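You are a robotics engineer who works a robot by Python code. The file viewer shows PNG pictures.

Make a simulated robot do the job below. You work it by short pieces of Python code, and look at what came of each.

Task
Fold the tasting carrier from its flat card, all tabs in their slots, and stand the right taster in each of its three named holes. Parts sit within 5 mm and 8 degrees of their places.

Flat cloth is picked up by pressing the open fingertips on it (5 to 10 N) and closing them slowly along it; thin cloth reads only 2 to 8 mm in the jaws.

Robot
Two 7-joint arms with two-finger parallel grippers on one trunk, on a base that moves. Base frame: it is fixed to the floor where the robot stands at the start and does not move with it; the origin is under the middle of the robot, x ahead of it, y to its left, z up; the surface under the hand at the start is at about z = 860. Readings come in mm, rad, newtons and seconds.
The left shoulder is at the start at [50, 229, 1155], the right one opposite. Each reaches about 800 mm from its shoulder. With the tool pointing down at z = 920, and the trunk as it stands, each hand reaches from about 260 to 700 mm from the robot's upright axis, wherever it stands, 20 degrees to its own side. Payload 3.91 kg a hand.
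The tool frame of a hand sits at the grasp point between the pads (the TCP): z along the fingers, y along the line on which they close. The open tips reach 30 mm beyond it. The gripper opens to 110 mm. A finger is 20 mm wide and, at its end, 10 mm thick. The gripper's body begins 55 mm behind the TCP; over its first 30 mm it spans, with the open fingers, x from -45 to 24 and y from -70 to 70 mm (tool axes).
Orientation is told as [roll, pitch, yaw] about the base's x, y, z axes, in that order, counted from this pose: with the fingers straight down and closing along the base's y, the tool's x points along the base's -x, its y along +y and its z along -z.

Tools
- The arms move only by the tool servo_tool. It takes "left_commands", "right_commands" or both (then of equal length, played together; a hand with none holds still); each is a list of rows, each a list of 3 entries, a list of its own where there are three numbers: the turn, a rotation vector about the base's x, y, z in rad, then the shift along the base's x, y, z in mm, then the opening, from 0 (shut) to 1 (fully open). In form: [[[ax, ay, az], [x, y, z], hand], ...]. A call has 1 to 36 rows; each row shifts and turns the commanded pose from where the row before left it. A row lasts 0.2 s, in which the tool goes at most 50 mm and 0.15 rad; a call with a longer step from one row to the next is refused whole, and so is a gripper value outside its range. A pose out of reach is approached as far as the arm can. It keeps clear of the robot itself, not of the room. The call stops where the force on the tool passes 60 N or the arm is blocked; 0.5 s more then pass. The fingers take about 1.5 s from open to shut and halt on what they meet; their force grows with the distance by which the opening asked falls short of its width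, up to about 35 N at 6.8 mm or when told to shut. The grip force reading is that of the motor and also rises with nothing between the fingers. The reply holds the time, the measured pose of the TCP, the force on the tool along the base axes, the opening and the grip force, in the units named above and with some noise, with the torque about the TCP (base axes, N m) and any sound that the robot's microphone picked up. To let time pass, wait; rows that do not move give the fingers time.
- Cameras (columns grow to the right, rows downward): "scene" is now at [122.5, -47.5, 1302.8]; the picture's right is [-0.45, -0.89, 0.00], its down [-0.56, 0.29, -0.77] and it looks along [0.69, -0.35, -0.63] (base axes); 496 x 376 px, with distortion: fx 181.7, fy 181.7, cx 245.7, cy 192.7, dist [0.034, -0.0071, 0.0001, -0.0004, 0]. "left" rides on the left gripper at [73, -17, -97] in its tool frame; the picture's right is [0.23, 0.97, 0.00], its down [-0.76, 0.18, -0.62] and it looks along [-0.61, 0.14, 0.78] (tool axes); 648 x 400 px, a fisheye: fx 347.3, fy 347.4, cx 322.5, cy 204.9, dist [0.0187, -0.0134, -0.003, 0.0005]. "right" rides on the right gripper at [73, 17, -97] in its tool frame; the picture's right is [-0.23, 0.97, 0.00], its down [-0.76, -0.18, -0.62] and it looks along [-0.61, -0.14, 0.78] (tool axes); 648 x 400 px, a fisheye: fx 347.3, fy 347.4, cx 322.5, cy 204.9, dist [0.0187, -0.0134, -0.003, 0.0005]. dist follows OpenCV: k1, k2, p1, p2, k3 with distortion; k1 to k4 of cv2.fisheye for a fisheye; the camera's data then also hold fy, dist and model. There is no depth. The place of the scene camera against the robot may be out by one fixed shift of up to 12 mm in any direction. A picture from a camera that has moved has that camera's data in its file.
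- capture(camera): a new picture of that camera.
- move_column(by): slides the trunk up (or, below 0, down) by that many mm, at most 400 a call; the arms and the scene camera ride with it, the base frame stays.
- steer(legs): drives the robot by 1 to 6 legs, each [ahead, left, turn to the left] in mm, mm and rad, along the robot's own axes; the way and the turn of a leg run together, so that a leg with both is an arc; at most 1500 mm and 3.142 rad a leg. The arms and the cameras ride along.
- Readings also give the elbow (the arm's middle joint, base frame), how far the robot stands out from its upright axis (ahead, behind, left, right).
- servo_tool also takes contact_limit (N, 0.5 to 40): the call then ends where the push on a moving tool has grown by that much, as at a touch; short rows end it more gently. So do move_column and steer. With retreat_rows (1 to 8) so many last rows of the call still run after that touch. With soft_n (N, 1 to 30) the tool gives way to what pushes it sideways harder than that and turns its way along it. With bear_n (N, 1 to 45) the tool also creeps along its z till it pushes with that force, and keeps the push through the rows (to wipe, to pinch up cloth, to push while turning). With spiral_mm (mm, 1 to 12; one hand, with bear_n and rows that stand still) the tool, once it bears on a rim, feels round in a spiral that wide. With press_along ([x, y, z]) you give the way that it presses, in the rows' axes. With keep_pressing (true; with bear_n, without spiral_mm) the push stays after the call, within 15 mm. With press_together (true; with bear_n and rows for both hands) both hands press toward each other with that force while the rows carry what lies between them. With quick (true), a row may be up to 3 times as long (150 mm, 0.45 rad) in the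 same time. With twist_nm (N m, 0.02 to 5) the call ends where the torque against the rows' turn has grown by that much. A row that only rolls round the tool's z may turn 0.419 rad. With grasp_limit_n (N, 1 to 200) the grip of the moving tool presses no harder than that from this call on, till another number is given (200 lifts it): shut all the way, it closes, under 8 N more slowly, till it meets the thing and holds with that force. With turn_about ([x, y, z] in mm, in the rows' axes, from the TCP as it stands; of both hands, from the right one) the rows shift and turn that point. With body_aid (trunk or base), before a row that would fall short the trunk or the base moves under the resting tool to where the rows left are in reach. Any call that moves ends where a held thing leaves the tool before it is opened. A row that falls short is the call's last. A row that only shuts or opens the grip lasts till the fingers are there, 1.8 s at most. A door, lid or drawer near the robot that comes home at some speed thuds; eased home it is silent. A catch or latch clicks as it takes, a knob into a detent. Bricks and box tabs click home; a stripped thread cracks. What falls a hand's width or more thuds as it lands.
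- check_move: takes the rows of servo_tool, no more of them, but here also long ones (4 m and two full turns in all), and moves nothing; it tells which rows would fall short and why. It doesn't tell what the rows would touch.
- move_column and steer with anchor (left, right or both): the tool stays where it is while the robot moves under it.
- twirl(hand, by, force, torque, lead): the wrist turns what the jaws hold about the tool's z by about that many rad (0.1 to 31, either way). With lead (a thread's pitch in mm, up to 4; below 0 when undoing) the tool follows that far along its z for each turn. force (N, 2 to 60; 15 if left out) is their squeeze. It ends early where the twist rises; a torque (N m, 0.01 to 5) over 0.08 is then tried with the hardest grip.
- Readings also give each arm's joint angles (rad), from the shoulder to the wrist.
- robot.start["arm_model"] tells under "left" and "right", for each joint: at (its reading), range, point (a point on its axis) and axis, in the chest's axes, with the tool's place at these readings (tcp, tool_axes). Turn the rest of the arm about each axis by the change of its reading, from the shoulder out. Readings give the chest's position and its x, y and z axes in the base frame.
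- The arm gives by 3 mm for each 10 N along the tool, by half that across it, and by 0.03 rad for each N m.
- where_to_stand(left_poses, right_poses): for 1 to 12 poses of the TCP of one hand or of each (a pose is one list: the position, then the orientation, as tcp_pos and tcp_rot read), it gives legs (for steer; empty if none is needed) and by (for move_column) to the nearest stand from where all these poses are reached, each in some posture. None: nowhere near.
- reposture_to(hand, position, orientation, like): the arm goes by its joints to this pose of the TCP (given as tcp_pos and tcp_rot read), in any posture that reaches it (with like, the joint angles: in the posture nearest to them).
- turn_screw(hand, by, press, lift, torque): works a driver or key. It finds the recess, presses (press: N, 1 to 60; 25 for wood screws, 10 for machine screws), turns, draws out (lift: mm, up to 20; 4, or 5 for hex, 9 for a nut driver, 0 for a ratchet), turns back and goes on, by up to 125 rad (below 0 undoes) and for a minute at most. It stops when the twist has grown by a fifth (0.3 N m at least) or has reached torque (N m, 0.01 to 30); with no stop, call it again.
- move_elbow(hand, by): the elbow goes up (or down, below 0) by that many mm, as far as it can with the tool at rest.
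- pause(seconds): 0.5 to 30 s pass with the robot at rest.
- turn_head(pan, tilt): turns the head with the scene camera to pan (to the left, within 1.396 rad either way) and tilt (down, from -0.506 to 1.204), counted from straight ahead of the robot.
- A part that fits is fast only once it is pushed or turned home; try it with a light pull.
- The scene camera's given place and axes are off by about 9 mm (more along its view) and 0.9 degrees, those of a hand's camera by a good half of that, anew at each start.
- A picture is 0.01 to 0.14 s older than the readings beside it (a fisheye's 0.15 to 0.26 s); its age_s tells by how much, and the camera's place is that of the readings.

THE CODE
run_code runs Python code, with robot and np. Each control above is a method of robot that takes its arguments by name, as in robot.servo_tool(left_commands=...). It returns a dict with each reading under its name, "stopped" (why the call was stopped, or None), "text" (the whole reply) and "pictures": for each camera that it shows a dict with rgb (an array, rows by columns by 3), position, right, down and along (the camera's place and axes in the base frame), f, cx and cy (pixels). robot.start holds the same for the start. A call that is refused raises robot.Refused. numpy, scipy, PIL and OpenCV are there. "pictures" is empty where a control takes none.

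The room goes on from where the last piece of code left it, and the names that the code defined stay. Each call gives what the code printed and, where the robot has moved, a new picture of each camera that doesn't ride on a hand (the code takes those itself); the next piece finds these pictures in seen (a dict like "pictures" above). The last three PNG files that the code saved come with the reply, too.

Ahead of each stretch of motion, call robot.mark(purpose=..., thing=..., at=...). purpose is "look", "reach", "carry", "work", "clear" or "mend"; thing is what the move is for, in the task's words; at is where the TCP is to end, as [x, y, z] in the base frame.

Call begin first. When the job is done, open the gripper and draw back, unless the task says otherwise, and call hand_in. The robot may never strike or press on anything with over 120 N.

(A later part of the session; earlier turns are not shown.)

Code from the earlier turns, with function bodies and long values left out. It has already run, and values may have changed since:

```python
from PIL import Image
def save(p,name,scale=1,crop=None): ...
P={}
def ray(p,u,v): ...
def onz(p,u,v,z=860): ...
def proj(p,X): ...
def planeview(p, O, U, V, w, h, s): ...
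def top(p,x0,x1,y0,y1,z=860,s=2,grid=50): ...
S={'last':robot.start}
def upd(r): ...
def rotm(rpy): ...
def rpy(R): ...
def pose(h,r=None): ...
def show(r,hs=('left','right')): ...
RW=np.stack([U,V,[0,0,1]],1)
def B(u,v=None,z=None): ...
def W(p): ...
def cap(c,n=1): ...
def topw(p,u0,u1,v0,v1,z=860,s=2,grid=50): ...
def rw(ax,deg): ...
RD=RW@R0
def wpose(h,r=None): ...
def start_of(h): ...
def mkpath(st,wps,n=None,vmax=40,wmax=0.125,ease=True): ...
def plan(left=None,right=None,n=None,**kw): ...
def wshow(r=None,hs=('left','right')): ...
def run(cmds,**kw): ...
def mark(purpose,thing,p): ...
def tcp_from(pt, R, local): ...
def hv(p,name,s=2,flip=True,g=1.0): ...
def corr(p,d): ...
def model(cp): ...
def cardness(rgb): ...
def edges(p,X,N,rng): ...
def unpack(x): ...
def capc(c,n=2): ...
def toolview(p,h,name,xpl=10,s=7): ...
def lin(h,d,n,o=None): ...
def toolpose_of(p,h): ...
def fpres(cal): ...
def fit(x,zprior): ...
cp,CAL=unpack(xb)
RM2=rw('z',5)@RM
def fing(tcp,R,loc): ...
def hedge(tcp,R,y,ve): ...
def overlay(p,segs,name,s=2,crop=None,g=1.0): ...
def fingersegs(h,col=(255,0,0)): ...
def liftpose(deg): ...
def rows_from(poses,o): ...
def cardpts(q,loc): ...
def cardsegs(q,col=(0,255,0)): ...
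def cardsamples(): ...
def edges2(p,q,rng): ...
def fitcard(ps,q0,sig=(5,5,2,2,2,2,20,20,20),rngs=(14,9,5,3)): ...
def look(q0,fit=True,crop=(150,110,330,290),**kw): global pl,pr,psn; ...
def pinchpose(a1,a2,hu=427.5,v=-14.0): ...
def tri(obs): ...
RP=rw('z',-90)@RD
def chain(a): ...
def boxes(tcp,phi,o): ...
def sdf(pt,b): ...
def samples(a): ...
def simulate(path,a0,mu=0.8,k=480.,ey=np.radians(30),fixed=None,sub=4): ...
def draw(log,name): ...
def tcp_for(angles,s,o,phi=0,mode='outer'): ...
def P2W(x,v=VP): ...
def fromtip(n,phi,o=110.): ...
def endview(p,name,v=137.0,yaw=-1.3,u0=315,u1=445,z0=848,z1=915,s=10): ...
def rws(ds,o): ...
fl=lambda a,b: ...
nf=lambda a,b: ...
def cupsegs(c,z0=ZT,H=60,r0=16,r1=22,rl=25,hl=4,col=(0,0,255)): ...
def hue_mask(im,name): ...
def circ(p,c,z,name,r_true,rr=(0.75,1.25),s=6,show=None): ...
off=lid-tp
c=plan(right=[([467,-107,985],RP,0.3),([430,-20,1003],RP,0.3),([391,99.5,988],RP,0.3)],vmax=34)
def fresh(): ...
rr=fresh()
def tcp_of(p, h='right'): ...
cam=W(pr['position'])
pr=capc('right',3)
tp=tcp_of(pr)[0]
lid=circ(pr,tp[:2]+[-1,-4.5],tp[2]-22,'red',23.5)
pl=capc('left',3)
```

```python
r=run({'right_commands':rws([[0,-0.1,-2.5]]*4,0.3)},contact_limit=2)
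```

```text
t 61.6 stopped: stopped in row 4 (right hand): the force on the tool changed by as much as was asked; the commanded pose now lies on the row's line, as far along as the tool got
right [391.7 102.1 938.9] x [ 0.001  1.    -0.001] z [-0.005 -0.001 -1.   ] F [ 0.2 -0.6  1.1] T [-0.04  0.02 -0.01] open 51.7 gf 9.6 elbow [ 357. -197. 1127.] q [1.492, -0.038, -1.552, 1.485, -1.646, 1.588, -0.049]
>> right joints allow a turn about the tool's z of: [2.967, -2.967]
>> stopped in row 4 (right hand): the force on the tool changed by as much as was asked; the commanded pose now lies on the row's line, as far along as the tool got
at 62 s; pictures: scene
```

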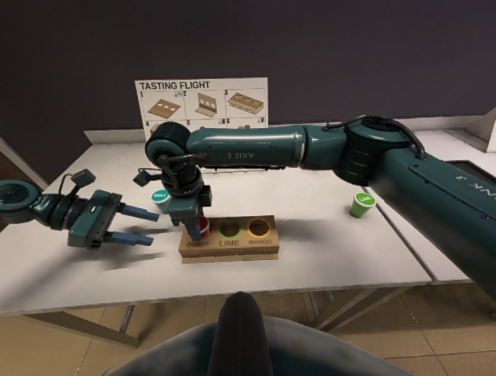

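```python
mark('clear','BERRY taster',[391.7,100,965])
st=start_of('right')
rows=rws([[0,0,0]],0.58)+rws([[0,0,1]],0.66)
mark('clear','BERRY taster',[392,95,968])
r=run({'right_commands':rows+mkpath((st[0]+[0,0,1],st[1],0.66),[([392,96,966],RP,0.76)],n=2)})
mark('reach','LIME taster',[445,-333,937])
c=plan(right=[([405,0,985],RP,0.76),([436,-260,985],RP,0.76),([445,-331,961],RP,0.76)],vmax=42)
r=run(c)
pr=capc('right',3); tp=tcp_of(pr)[0]; print(tp); hv(pr,'r.png',flip=False)
lid=circ(pr,[445,-334],916.5,'green',23.3,show='a.png'); print('lid-tcp',lid-tp)
```

```text
t 63.0 stopped: None
right [390.1  97.5 966.8] x [ 0.001  1.    -0.001] z [ 0.008 -0.001 -1.   ] F [ 0.5 -0.2 -0.4] T [-0.01 -0.    0.01] open 83.3 gf 0.1 elbow [ 357. -201. 1143.] q [1.538, -0.019, -1.515, 1.52, -1.613, 1.625, -0.035]
>> right joints allow a turn about the tool's z of: [3.142, -2.967]
t 65.9 stopped: None
right [ 445.1 -332.3  961.6] x [-0.003  1.     0.   ] z [-0.004 -0.    -1.   ] F [ 0.  -0.1  0. ] T [0.01 0.01 0.02] open 83.3 gf 0.1 elbow [ 199. -501. 1136.] q [1.452, 1.133, -1.419, 1.799, -1.607, 1.628, -0.913]
>> right joints allow a turn about the tool's z of: [3.84, -2.094]
[ 444.9774896  -332.17127744  961.50079222]
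green n 120 inl 120 at plane [ 444.  -337.   916.5] r 23.3 scaled [ 444.1 -337.   916.5]
lid-tcp [ -0.92423063  -4.85478011 -44.95746714]
at 66 s; pictures: scene, r.png, a.png
```

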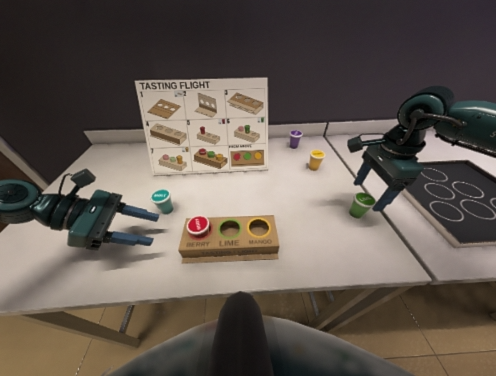

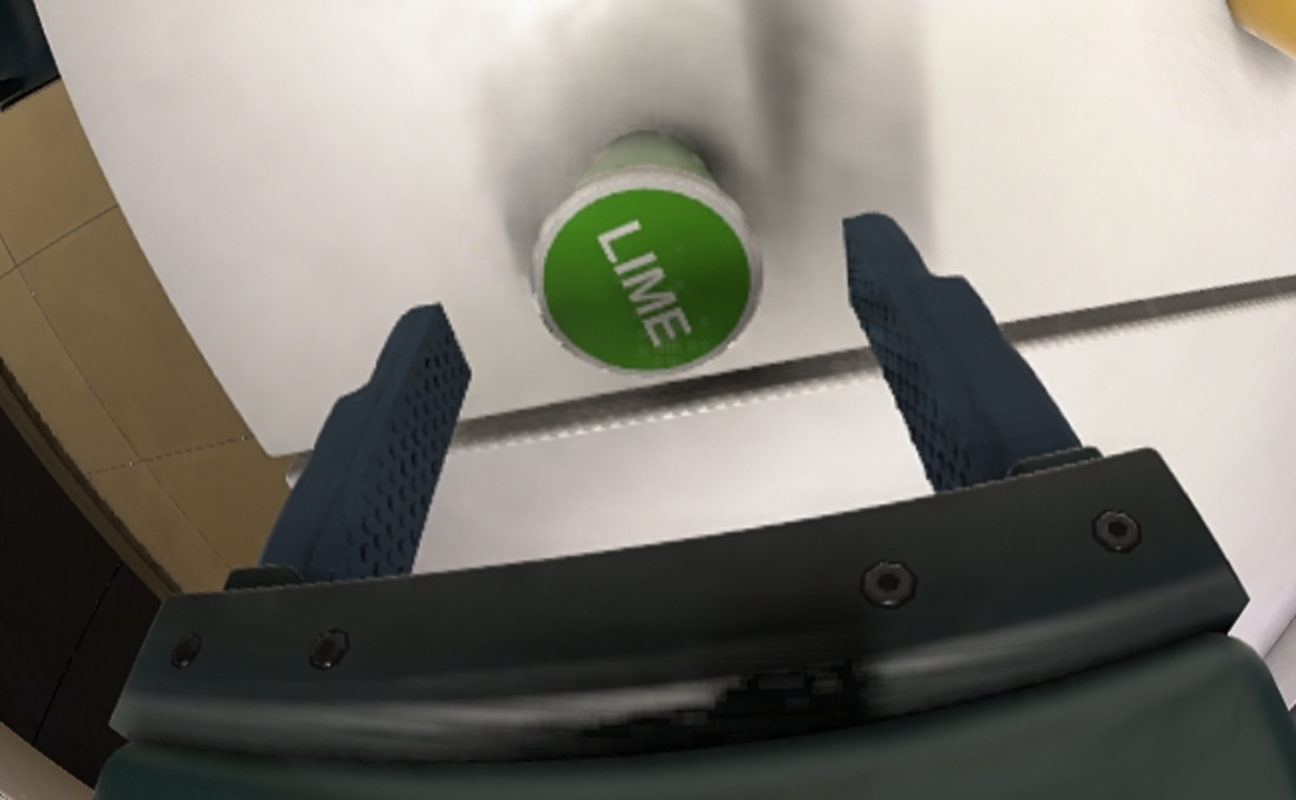

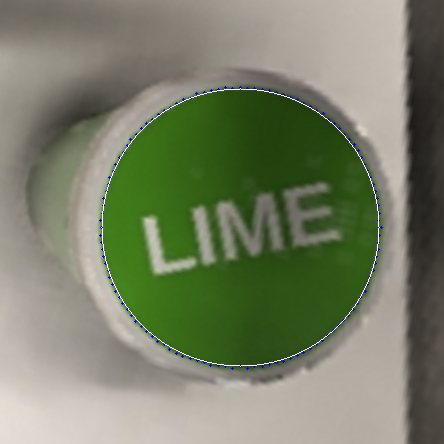

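```python
mark('reach','LIME taster',[445,-335.3,937])
rows=rws([[0,-1.5,-7.5]],0.72)+rws([[0,-1.5,-11.5]],0.67)+rws([[0,0,-5.5]],0.62)+rws([[0,0,0]],0.3)
r=run({'right_commands':rows},grasp_limit_n=9)
pr=capc('right',3); tp=tcp_of(pr)[0]; print(tp); hv(pr,'r.png',flip=False)
lid=circ(pr,tp[:2]+[-1,-2],tp[2]-21,'green',23.3); off=lid-tp; print('lid-tcp',off)
psn=capc('scene',3); Image.fromarray(topw(psn,300,470,-130,170,900,4,10)).save('s.png')
```

```text
t 68.4 stopped: None
right [ 445.7 -337.1  936.8] x [-0.003  1.    -0.002] z [-0.008 -0.002 -1.   ] F [ 0.1 -0.6 -0.3] T [ 0.02 -0.01  0.  ] open 51.5 gf 9.0 elbow [ 195. -502. 1133.] q [1.435, 1.138, -1.478, 1.792, -1.63, 1.56, -0.923]
>> right joints allow a turn about the tool's z of: [3.84, -2.094]
[ 445.74129378 -336.22820584  935.46376477]
green n 120 inl 120 at plane [ 444.7 -338.1  914.5] r 23.8 scaled [ 445.  -336.7  916.7]
lid-tcp [ -0.74844423  -0.45564634 -18.75602809]
at 68 s; pictures: scene, r.png, s.png
```

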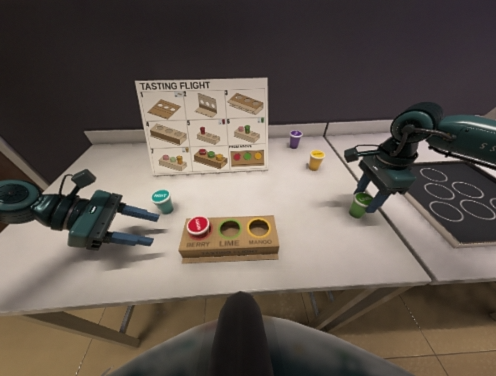

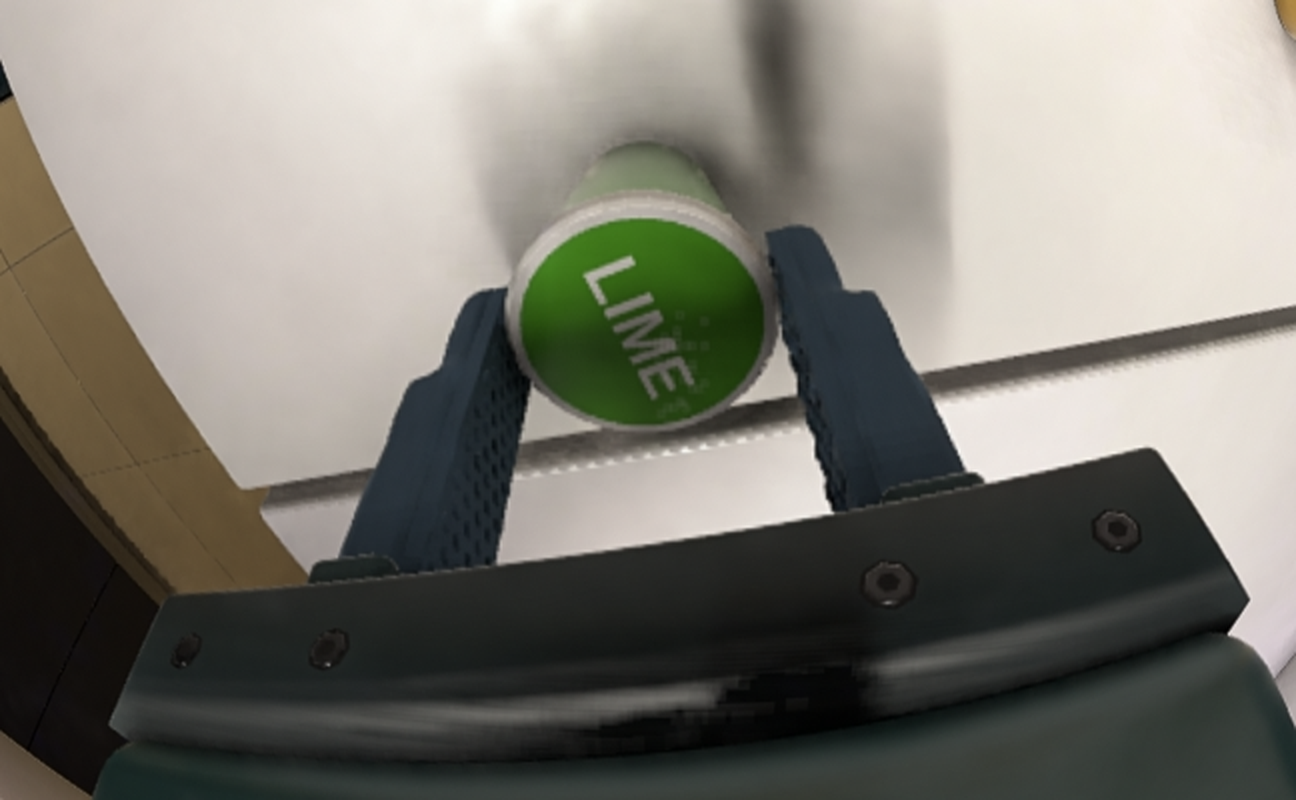

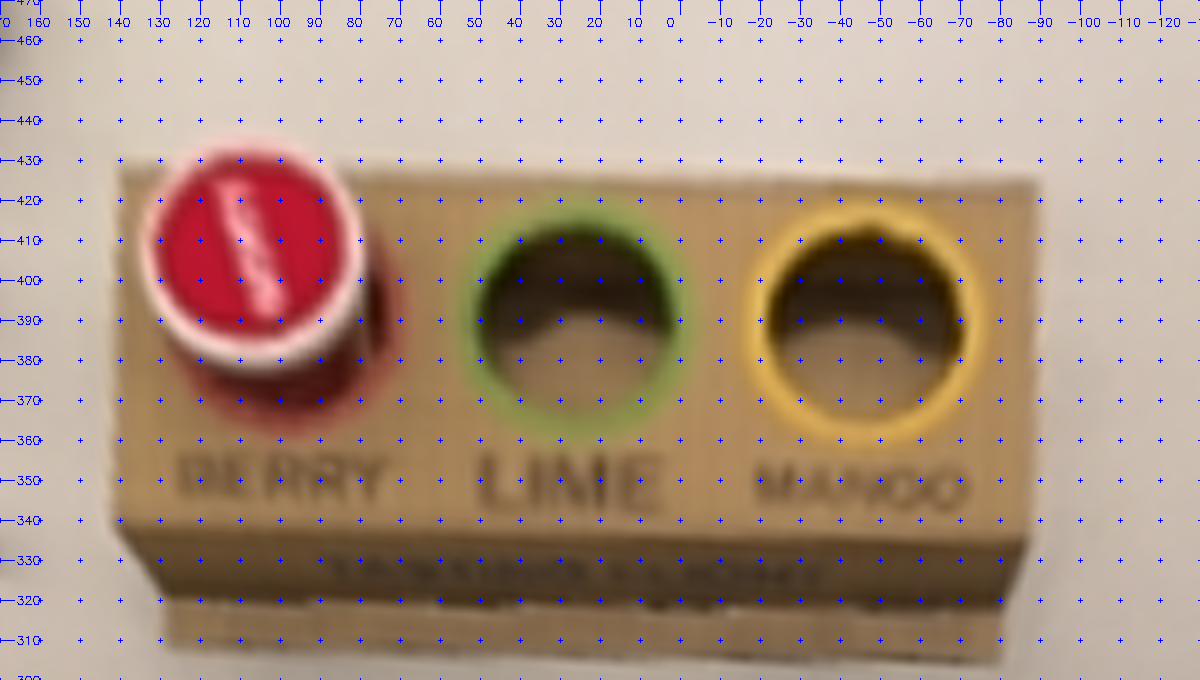

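```python
mark('carry','LIME taster',[389.7,27,938])
c=plan(right=[([442,-322,975],RP,0.3),([410,-120,1000],RP,0.3),([389.7,27,986],RP,0.3)],vmax=38)
r=run(c)
pr=capc('right',3); tp=tcp_of(pr)[0]; print(tp); hv(pr,'r.png',flip=False)
lid=circ(pr,tp[:2]+off[:2],tp[2]+off[2],'green',23.3); print('lid-tcp',lid-tp)
Image.fromarray(topw(pr,330,440,-70,90,897,7,10)).save('b.png')
```

```text
t 71.3 stopped: None
right [389.4  28.2 987.3] x [-0.003  1.     0.   ] z [-0.002 -0.    -1.   ] F [-0.2 -0.2 -0.6] T [-0.01 -0.02  0.01] open 51.3 gf 8.7 elbow [ 358. -268. 1146.] q [1.55, 0.195, -1.47, 1.726, -1.576, 1.67, -0.044]
>> right joints allow a turn about the tool's z of: [2.967, -2.967]
[390.15483195  28.87455167 985.28851867]
green n 107 inl 104 at plane [389.5  28.5 966.5] r 23.3 scaled [389.5  28.5 966.5]
lid-tcp [ -0.63116539  -0.41107132 -18.80245195]
at 71 s; pictures: scene, r.png, b.png
```

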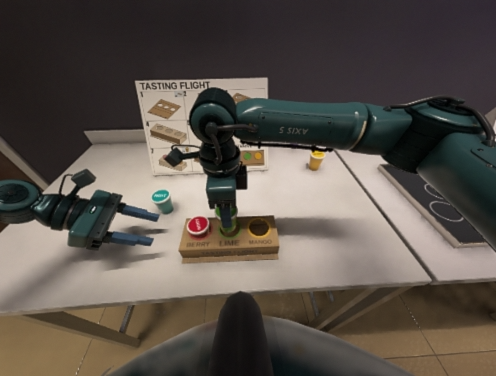

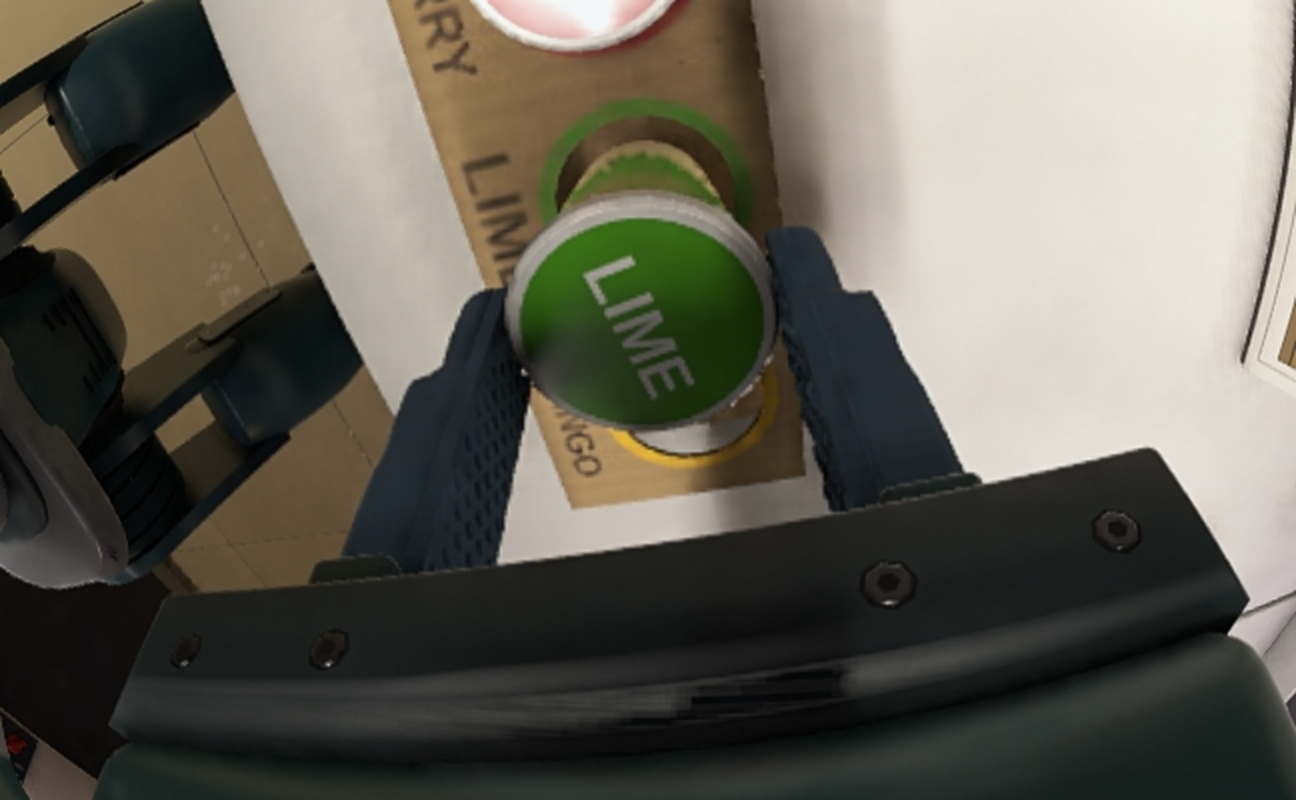

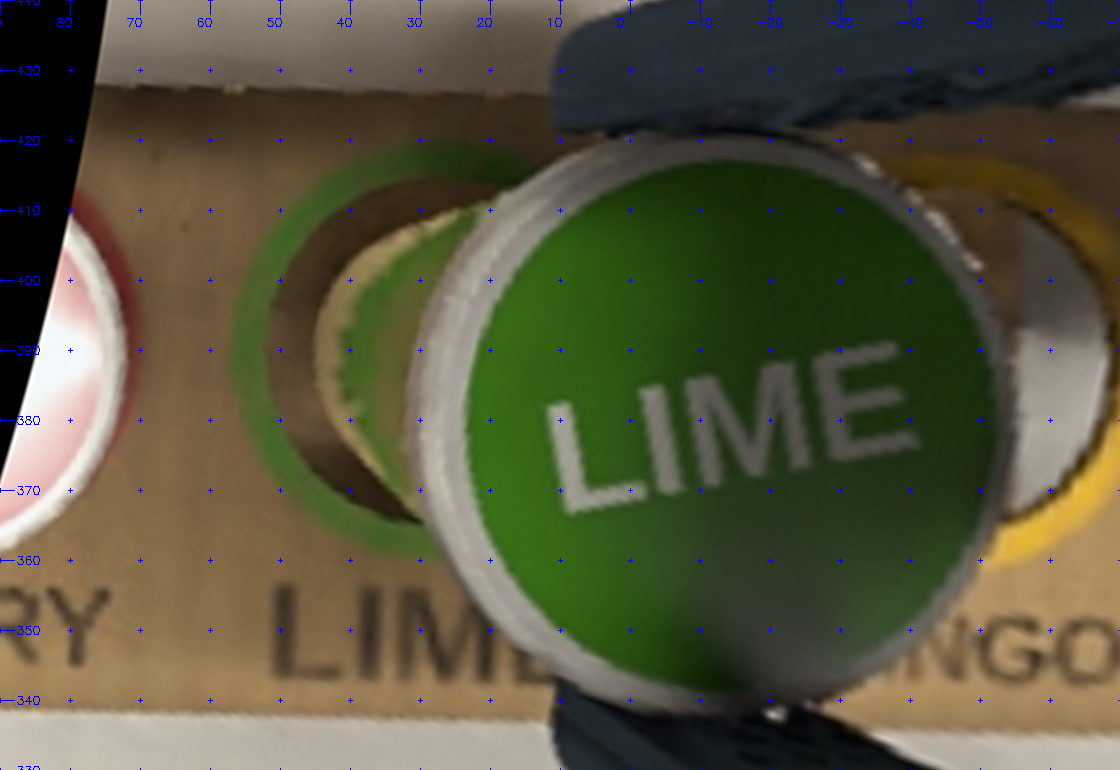

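```python
mark('carry','LIME taster',[390,27,937.7])
r=run({'right_commands':rws([[0.3,-0.8,-6],[0.2,-0.5,-12],[0,0,-14],[0,0,-9],[0,0,-3]],0.3)})
r=run({'right_commands':rws([[0,0,-2.5]]*4,0.3)},contact_limit=2)
pr=capc('right',3); tp=tcp_of(pr)[0]; print(tp)
lid=circ(pr,tp[:2]+off[:2],tp[2]+off[2],'green',23.3)
Image.fromarray(topw(pr,330,440,-70,90,897,7,10)).save('b.png')
```

```text
t 72.7 stopped: None
right [389.3  26.9 941.9] x [-0.001  1.     0.003] z [-0.     0.003 -1.   ] F [-0.1  0.5 -0.4] T [ 0.02 -0.03  0.  ] open 51.3 gf 8.6 elbow [ 355. -273. 1124.] q [1.48, 0.204, -1.532, 1.73, -1.656, 1.602, -0.051]
>> right joints allow a turn about the tool's z of: [3.142, -2.967]
t 73.8 stopped: stopped in row 3 (right hand): the force on the tool changed by as much as was asked; the commanded pose now lies on the row's line, as far along as the tool got
right [389.4  27.1 939.6] x [-0.001  1.     0.002] z [-0.001  0.002 -1.   ] F [-0.1 -1.4 -0.5] T [-0.01  0.03  0.  ] open 51.3 gf 8.7 elbow [ 355. -272. 1123.] q [1.475, 0.204, -1.536, 1.728, -1.662, 1.597, -0.052]
>> right joints allow a turn about the tool's z of: [3.142, -2.967]
>> stopped in row 3 (right hand): the force on the tool changed by as much as was asked; the commanded pose now lies on the row's line, as far along as the tool got
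[389.99899622  27.68577981 936.37151962]
green n 109 inl 105 at plane [389.4  27.3 917.6] r 23.3 scaled [389.3  27.3 917.5]
at 74 s; pictures: scene, b.png
```

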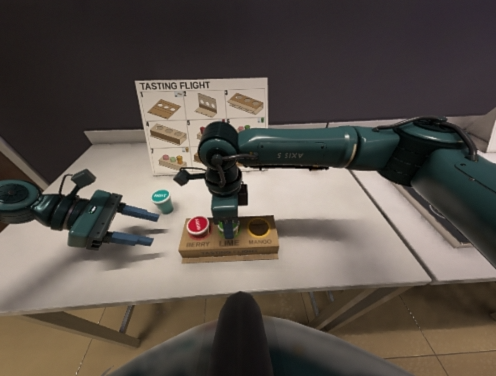

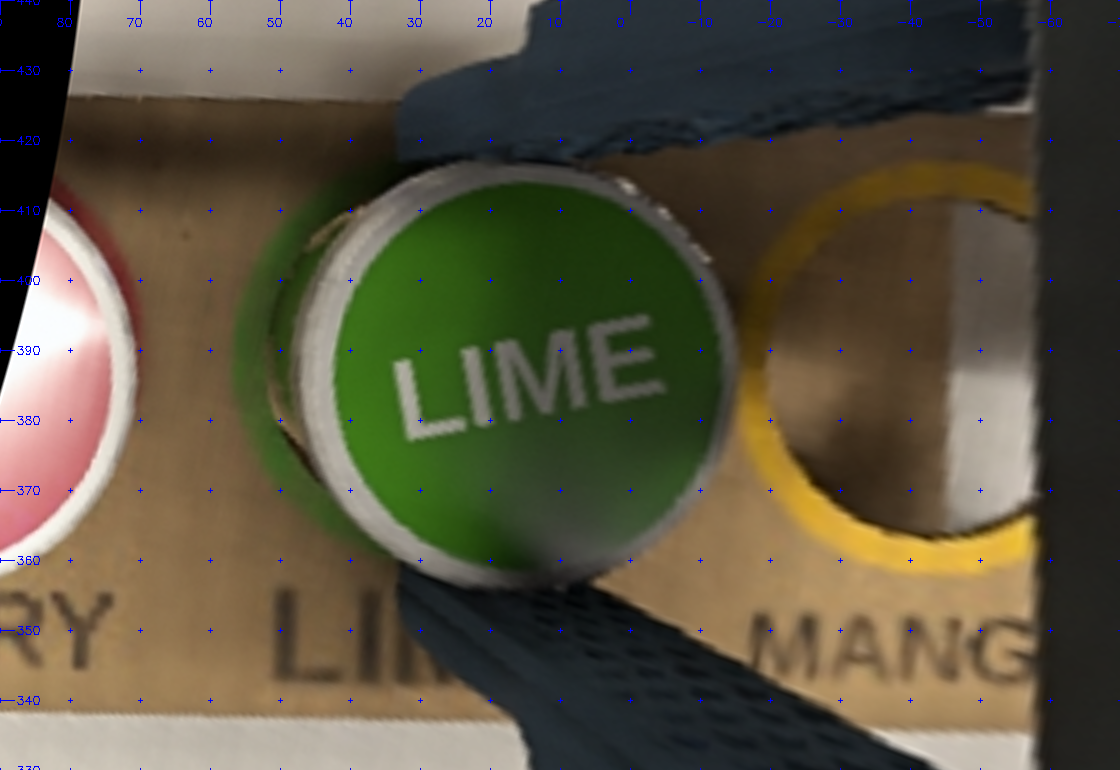

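```python
RG=rw('z',-45)@rw('v',-12)@RD
pg=tcp_from([668,-286,917],RG,[-1,0,20]); print(pg)
st=start_of('right')
rows0=rws([[0,0,-0.6]],0.58)+rws([[0,0,1]],0.66)+mkpath((st[0]+[0,0,0.4],st[1],0.66),[([391,21,966],RP,0.76)],n=2)
wp=[([440,-40,990],rw('z',-82)@rw('v',-2)@RD,0.76),([620,-240,985],rw('z',-52)@rw('v',-10)@RD,0.76),(pg+[-2,2,26],RG,0.76)]
rows1=mkpath((np.array([391,21,966.]),RP,0.76),wp,vmax=42)
rows2=mkpath((pg+[-2,2,26],RG,0.76),[(pg,RG,0.76),(pg+[-10,10,50],RG,0.76),([395,-40,985],RG,0.76),([383,-39,938],RG,0.76)])
print(len(rows0+rows1+rows2),robot.check_move(right_commands=rows0+rows1+rows2)['text'])
mark('clear','LIME taster',[391,21,966])
r=run({'right_commands':rows0})
mark('reach','MANGO taster',pg)
r=run({'right_commands':rows1})
pr=capc('right',3); tp,Rt=tcp_of(pr); print(tp); hv(pr,'r.png',flip=False)
lid=circ(pr,[668,-286],916.5,'yellow',23.3,show='a.png'); print('lid in tool',Rt.T@RW@(lid-tp))
```

```text
[ 664.36802987 -282.36802987  936.35504032]
33 every row is in reach
t 75.3 stopped: None
right [391.2  21.8 965.1] x [-0.001  1.     0.003] z [-0.     0.003 -1.   ] F [ 0.3 -0.3  0.6] T [-0.02  0.01 -0.02] open 83.9 gf 0.1 elbow [ 355. -278. 1137.] q [1.517, 0.222, -1.497, 1.742, -1.613, 1.637, -0.058]
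>> right joints allow a turn about the tool's z of: [3.142, -2.793]
t 78.3 stopped: None
right [ 663.1 -279.2  962. ] x [-0.688  0.696 -0.207] z [ 0.147 -0.146 -0.978] F [ 0.4 -0.1  0.9] T [-0.02 -0.02  0.01] open 83.9 gf 0.1 elbow [ 344. -326. 1149.] q [1.562, 0.387, -1.562, 0.709, -1.766, 1.473, -2.021]
>> right joints allow a turn about the tool's z of: [5.061, -0.873]
[ 662.55561803 -279.35154293  959.57781664]
yellow n 120 inl 120 at plane [ 668.9 -284.8  916.5] r 23.0 scaled [ 669.6 -285.8  915. ]
lid in tool [-0.11341015  0.4059496  45.6208084 ]
at 78 s; pictures: scene, r.png, a.png
```

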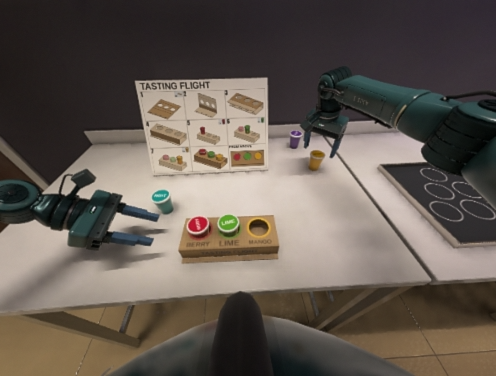

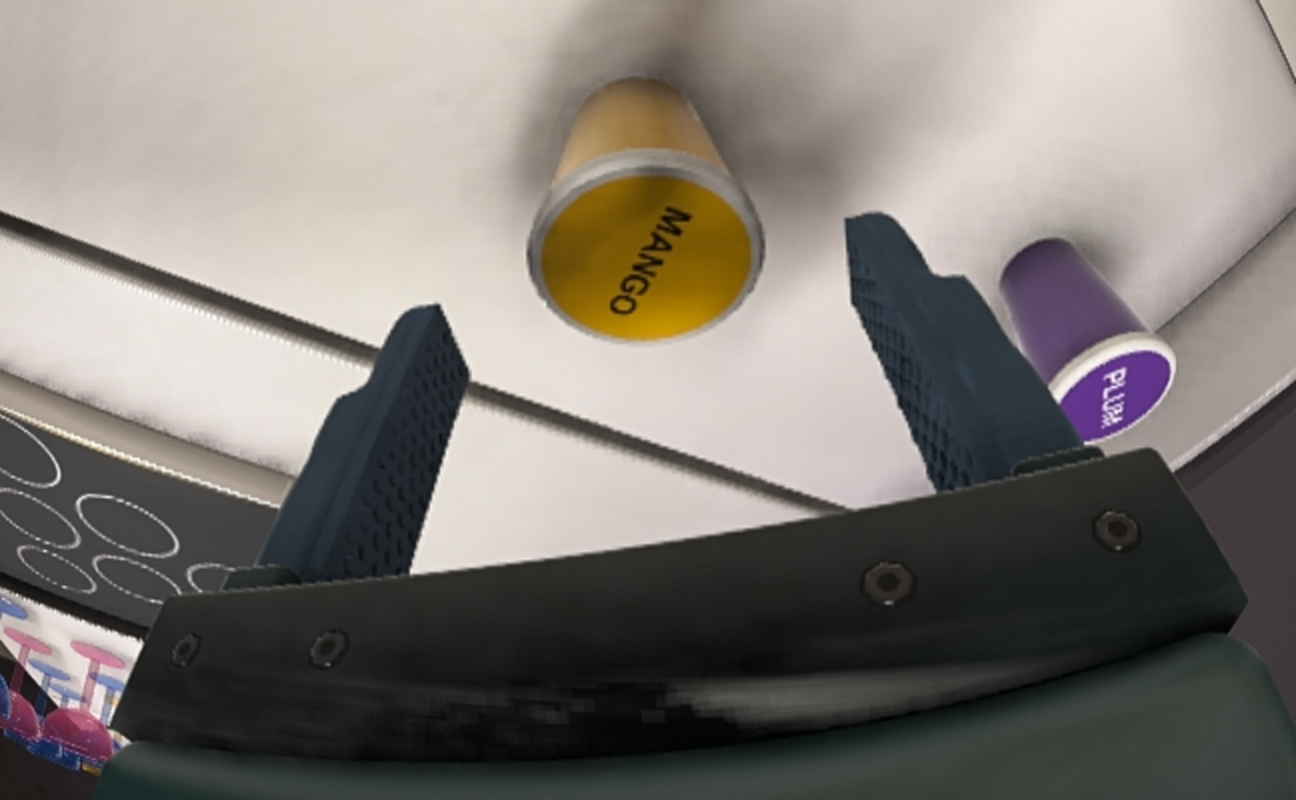

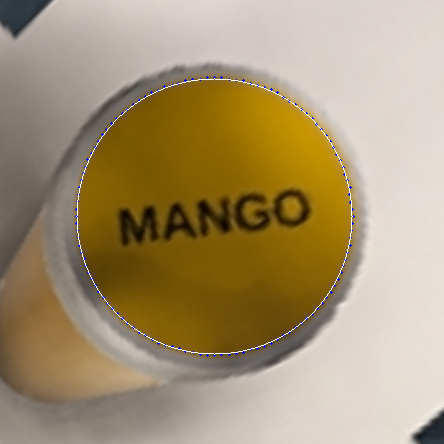

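```python
d=RW.T@Rt@np.array([0.4,1.0,25.3]); print(d)
mark('reach','MANGO taster',tp+d)
rows=rws([d*0.3],0.72)+rws([d*0.47],0.67)+rws([d*0.23],0.62)+rws([[0,0,0]],0.3)
r=run({'right_commands':rows},grasp_limit_n=9)
pr=capc('right',3); tp,Rt=tcp_of(pr); print(tp); hv(pr,'r.png',flip=False)
lid=circ(pr,[669,-285.5],916,'yellow',23.3); off=lid-tp; print('lid in tool',Rt.T@RW@off,off)
```

```text
[  4.16519087  -2.68925089 -24.83282333]
t 80.8 stopped: None
right [ 666.7 -282.6  936.2] x [-0.693  0.691 -0.208] z [ 0.148 -0.146 -0.978] F [ 1.1 -0.8 -0.2] T [-0.01  0.02  0.01] open 51.8 gf 8.9 elbow [ 345. -322. 1136.] q [1.522, 0.36, -1.567, 0.642, -1.772, 1.428, -2.059]
>> right joints allow a turn about the tool's z of: [5.061, -0.873]
[ 666.4836679  -282.35933721  936.28842125]
yellow n 96 inl 94 at plane [ 669.9 -287.2  916. ] r 23.7 scaled [ 668.9 -285.8  917.8]
lid in tool [-0.24702007 -0.69379576 18.9194091 ] [  2.4098562   -3.42037407 -18.46564504]
at 81 s; pictures: scene, r.png
```

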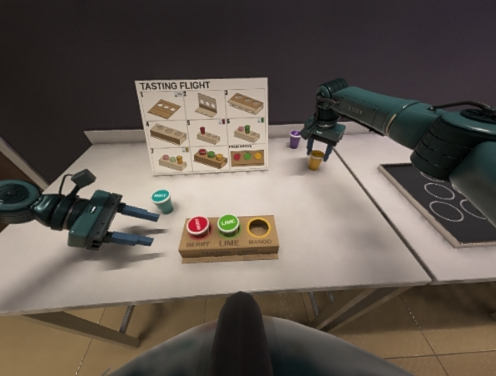

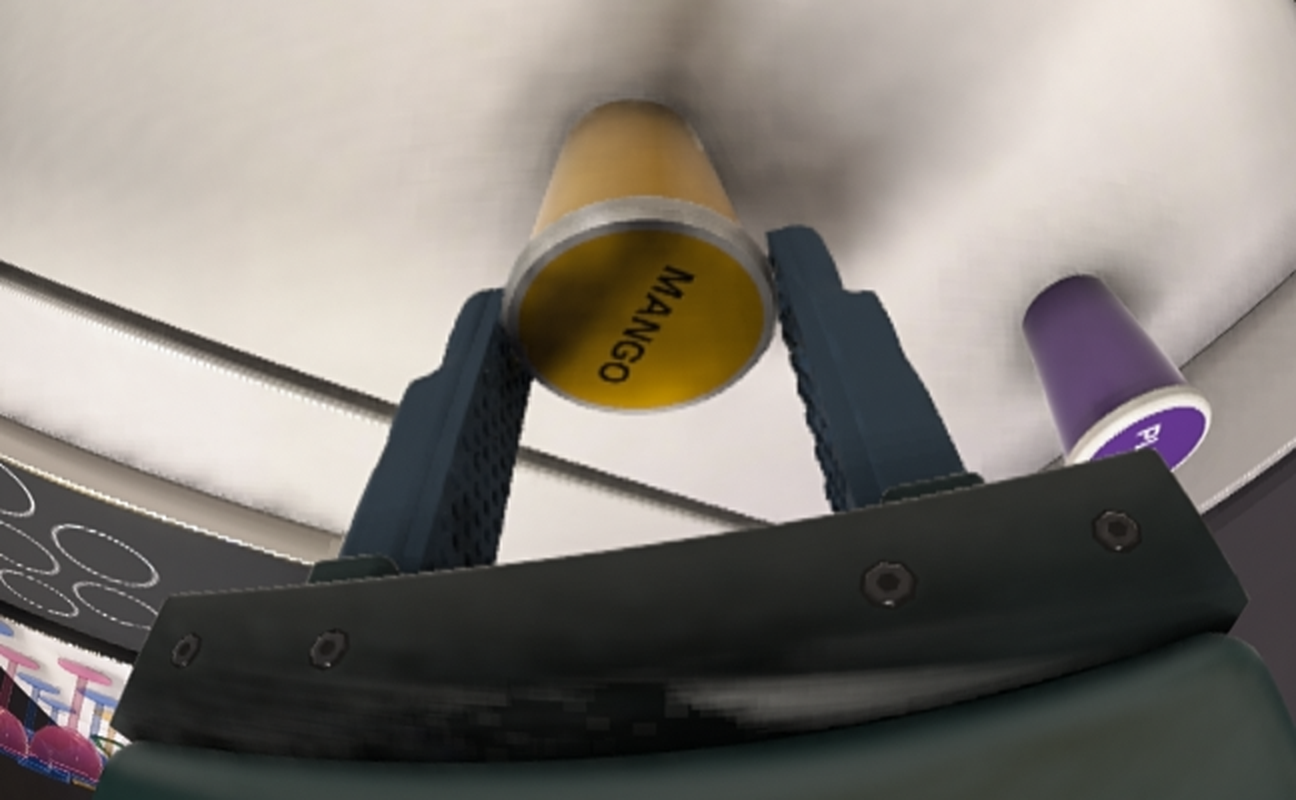

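```python
mark('carry','MANGO taster',[385.2,-40.8,938])
c=plan(right=[([655,-275,972],RG,0.3),([490,-130,1002],RG,0.3),([385.2,-41,987],RG,0.3)],vmax=38)
r=run(c)
pr=capc('right',3); tp,Rt=tcp_of(pr); print(tp); hv(pr,'r.png',flip=False)
lid=circ(pr,tp[:2]+off[:2],tp[2]+off[2],'yellow',23.3); print('lid-tcp',lid-tp)
Image.fromarray(topw(pr,315,450,-110,60,897,7,10)).save('b.png')
```

```text
t 83.9 stopped: None
right [386.1 -40.3 988.8] x [-0.692  0.69  -0.21 ] z [ 0.15  -0.148 -0.978] F [-0.5  0.6 -1.4] T [ 0.02  0.   -0.02] open 51.8 gf 8.6 elbow [ 347. -313. 1160.] q [1.6, 0.342, -1.525, 1.944, -1.67, 1.765, -0.771]
>> right joints allow a turn about the tool's z of: [3.665, -2.094]
[385.83234345 -42.51838734 988.4163446 ]
yellow n 52 inl 50 at plane [388.3 -46.  970. ] r 23.3 scaled [388.3 -46.  970. ]
lid-tcp [  2.44856154  -3.47068845 -18.45328379]
at 84 s; pictures: scene, r.png, b.png
```

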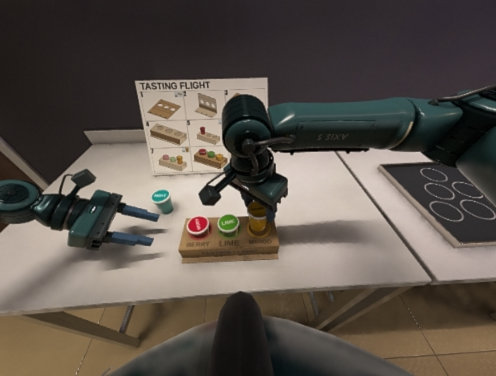

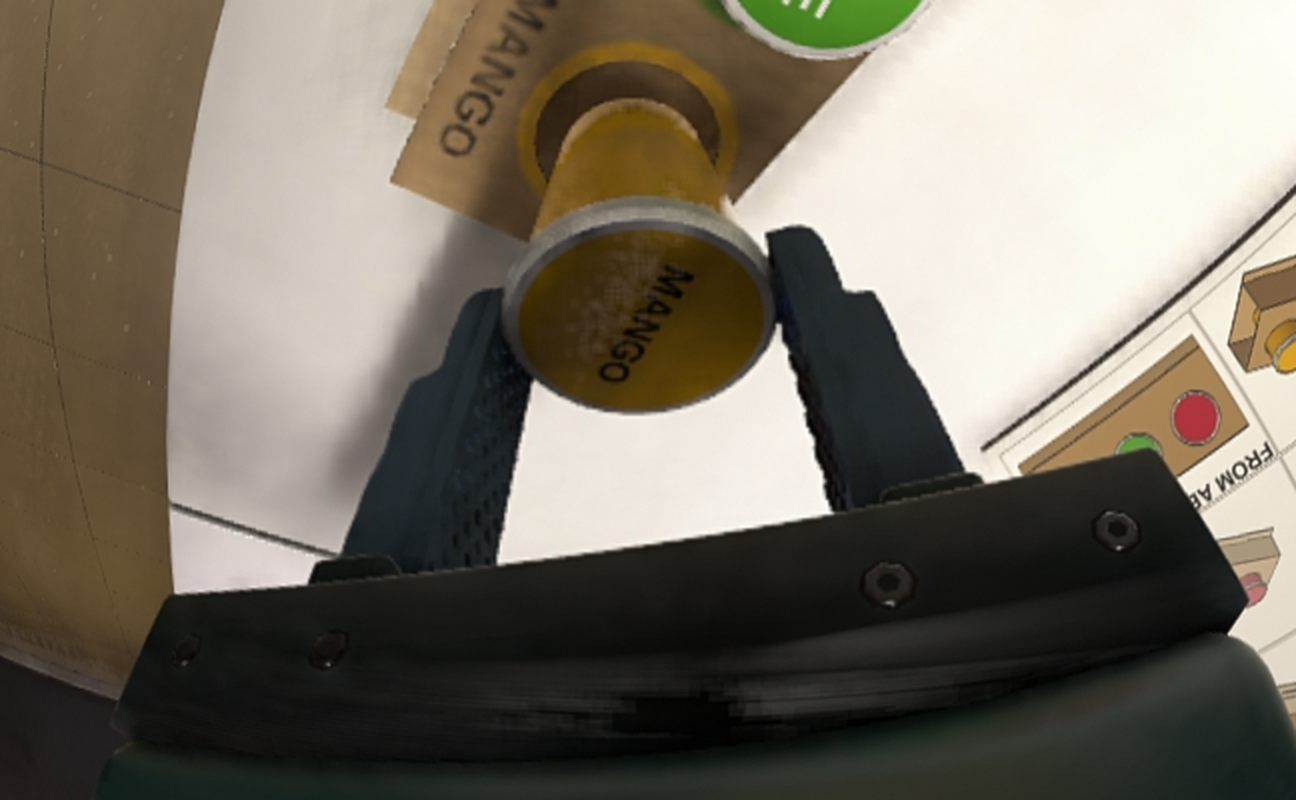

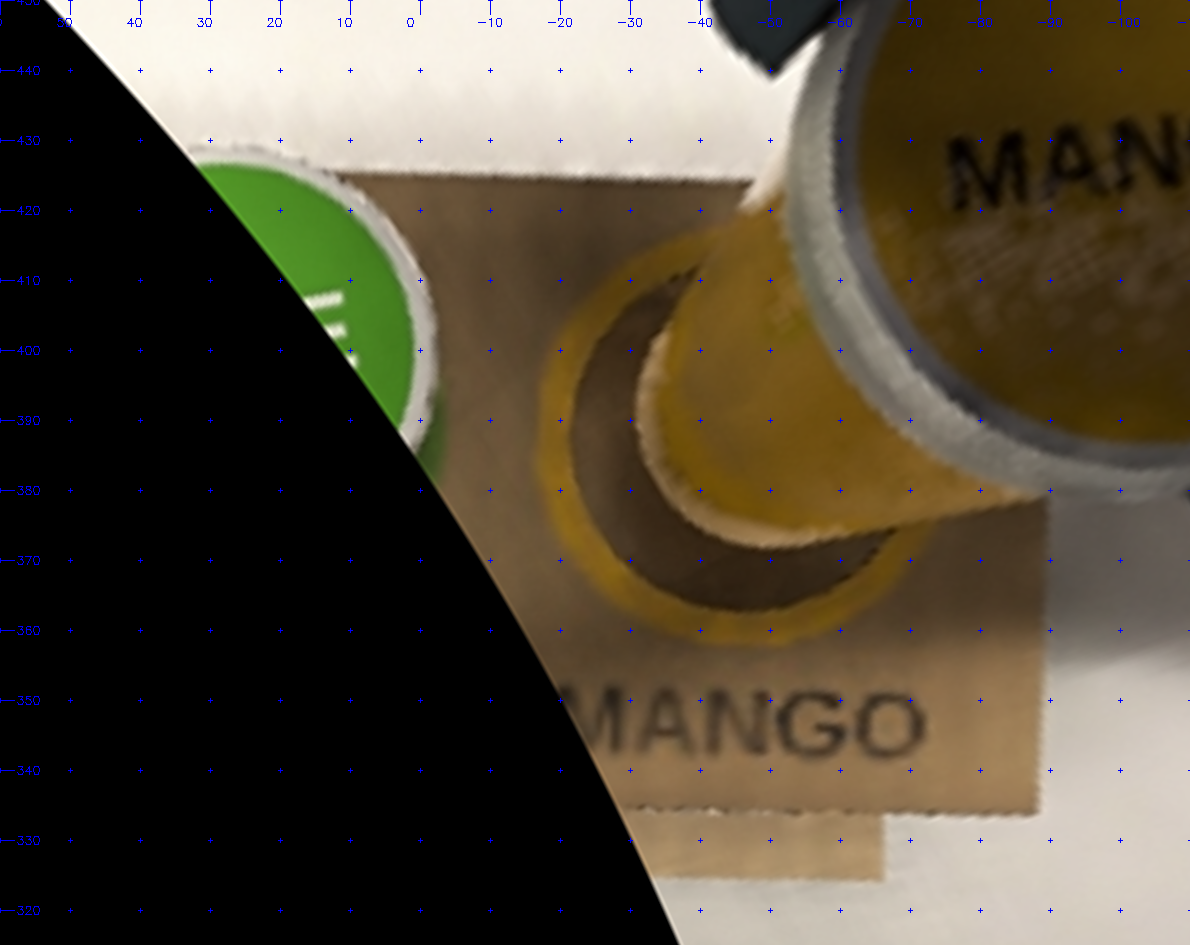

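```python
mark('carry','MANGO taster',[385.2,-42,938])
r=run({'right_commands':rws([[-0.5,-0.2,-6],[-0.3,-0.1,-13],[0,0,-15],[0,0,-9.5],[0,0,-3]],0.3)})
r=run({'right_commands':rws([[0,0,-2.5]]*4,0.3)},contact_limit=2.5)
pr=capc('right',3); tp,Rt=tcp_of(pr); print(tp)
lid=circ(pr,tp[:2]+off[:2],tp[2]+off[2],'yellow',23.3)
Image.fromarray(topw(pr,315,450,-110,60,897,7,10)).save('b.png')
```

```text
t 85.4 stopped: None
right [384.4 -41.3 941.7] x [-0.693  0.691 -0.208] z [ 0.148 -0.146 -0.978] F [ 0.3  1.1 -0.2] T [ 0.03 -0.    0.  ] open 51.8 gf 9.0 elbow [ 346. -313. 1137.] q [1.524, 0.344, -1.599, 1.946, -1.772, 1.696, -0.763]
>> right joints allow a turn about the tool's z of: [3.84, -2.269]
t 86.5 stopped: stopped in row 3 (right hand): the force on the tool changed by as much as was asked; the commanded pose now lies on the row's line, as far along as the tool got
right [384.  -41.  938.6] x [-0.693  0.691 -0.208] z [ 0.148 -0.146 -0.978] F [ 0.7 -0.7  0. ] T [-0.01  0.03 -0.01] open 51.8 gf 9.4 elbow [ 347. -313. 1138.] q [1.517, 0.344, -1.613, 1.948, -1.782, 1.686, -0.759]
>> right joints allow a turn about the tool's z of: [3.84, -2.269]
>> stopped in row 3 (right hand): the force on the tool changed by as much as was asked; the commanded pose now lies on the row's line, as far along as the tool got
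[384.57772558 -41.22954268 938.10075144]
yellow n 76 inl 70 at plane [387.  -44.7 919.6] r 23.3 scaled [387.1 -44.9 919.5]
at 86 s; pictures: scene, b.png
```

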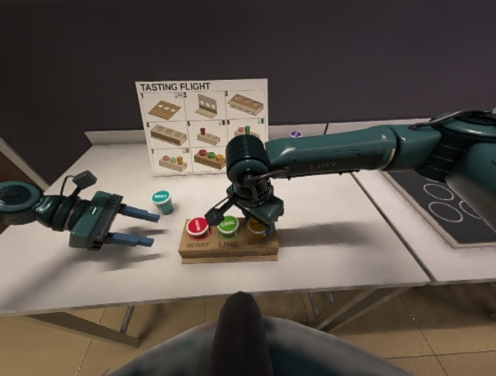

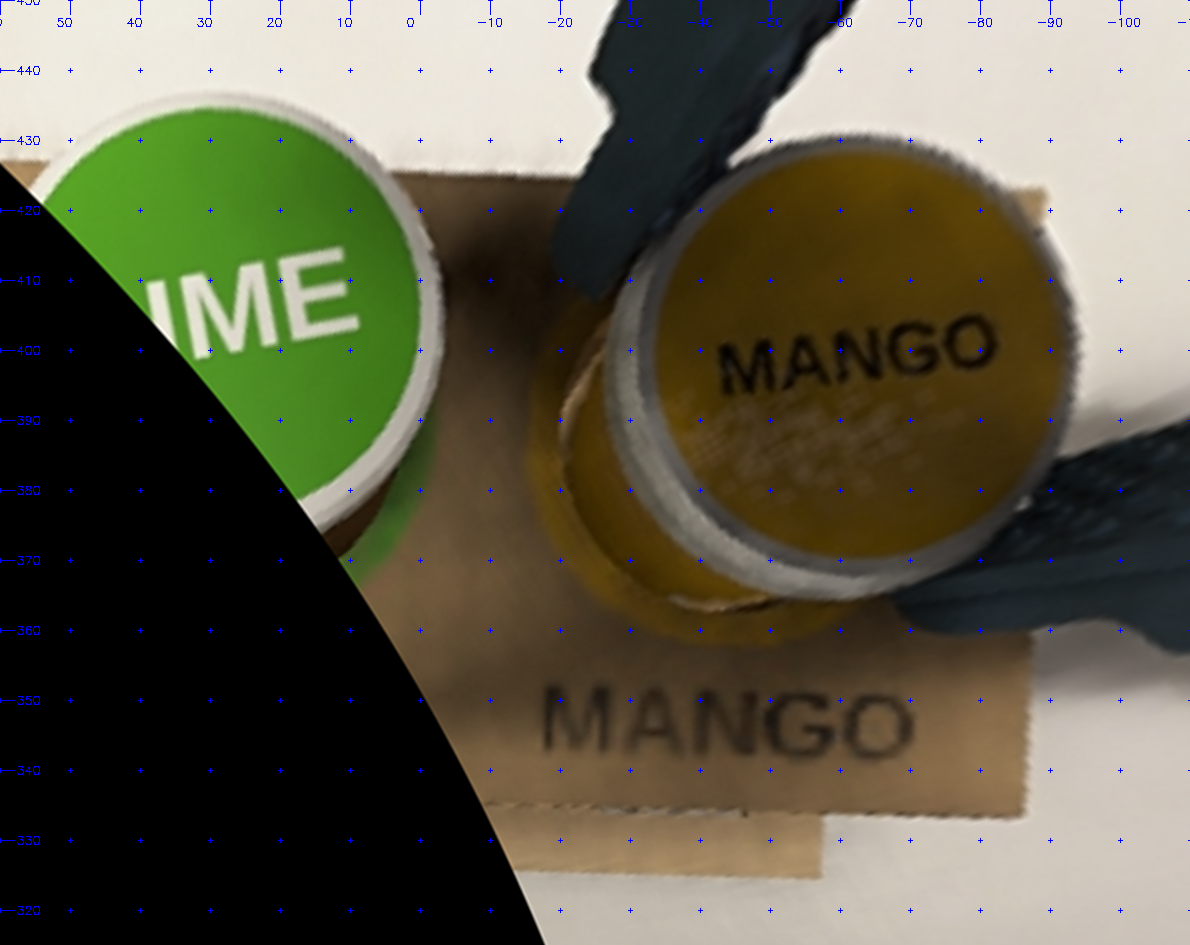

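```python
mark('clear','MANGO taster',[325,-70,1040])
r=run({'right_commands':rws([[0,0,-0.3]],0.54)+rws([[0,0,0.5]],0.6)})
c=plan(left=[([372,240,965],RM2,0.62),([355,275,1020],RM2,1.0)],right=[([381,-39,972],RG,0.62),([325,-70,1040],RG,1.0)],vmax=32)
print(robot.check_move(**c)['text'])
r=run(c)
pr=capc('right',4); pl=capc('left',4); psn=capc('scene',5)
Image.fromarray(topw(pr,300,470,-130,170,897,4.3,10)).save('r.png'); hv(pl,'l.png',flip=False); save(psn,'s.png',9,(165,200,295,280))
```

```text
t 87.2 stopped: None
right [384.  -41.  938.5] x [-0.693  0.691 -0.208] z [ 0.148 -0.146 -0.978] F [-0.4  0.  -0.3] T [ 0.03 -0.01  0.02] open 65.9 gf 0.1 elbow [ 347. -313. 1138.] q [1.517, 0.344, -1.613, 1.948, -1.782, 1.686, -0.759]
>> right joints allow a turn about the tool's z of: [3.84, -2.269]
every row is in reach
t 88.8 stopped: None
left [ 355.2  276.8 1020.1] x [ 0.052 -0.573  0.818] z [ 0.074 -0.815 -0.575] F [ 0.3 -0.  -0.7] T [0.01 0.05 0.  ] open 110.0 gf 0.1 elbow [  62.  543. 1154.] q [1.201, 1.593, -1.292, 2.03, 2.461, -1.093, 1.82]
right [ 326.3  -69.5 1042.2] x [-0.688  0.695 -0.208] z [ 0.15  -0.145 -0.978] F [0.1 0.6 0.1] T [-0.03 -0.02  0.  ] open 109.8 gf 0.1 elbow [ 327. -343. 1230.] q [1.829, 0.436, -1.546, 2.176, -1.428, 1.716, -0.621]
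>> left joints allow a turn about the tool's z of: [4.712, -1.047]
>> right joints allow a turn about the tool's z of: [3.665, -2.269]
at 89 s; pictures: scene, r.png, l.png, s.png
```

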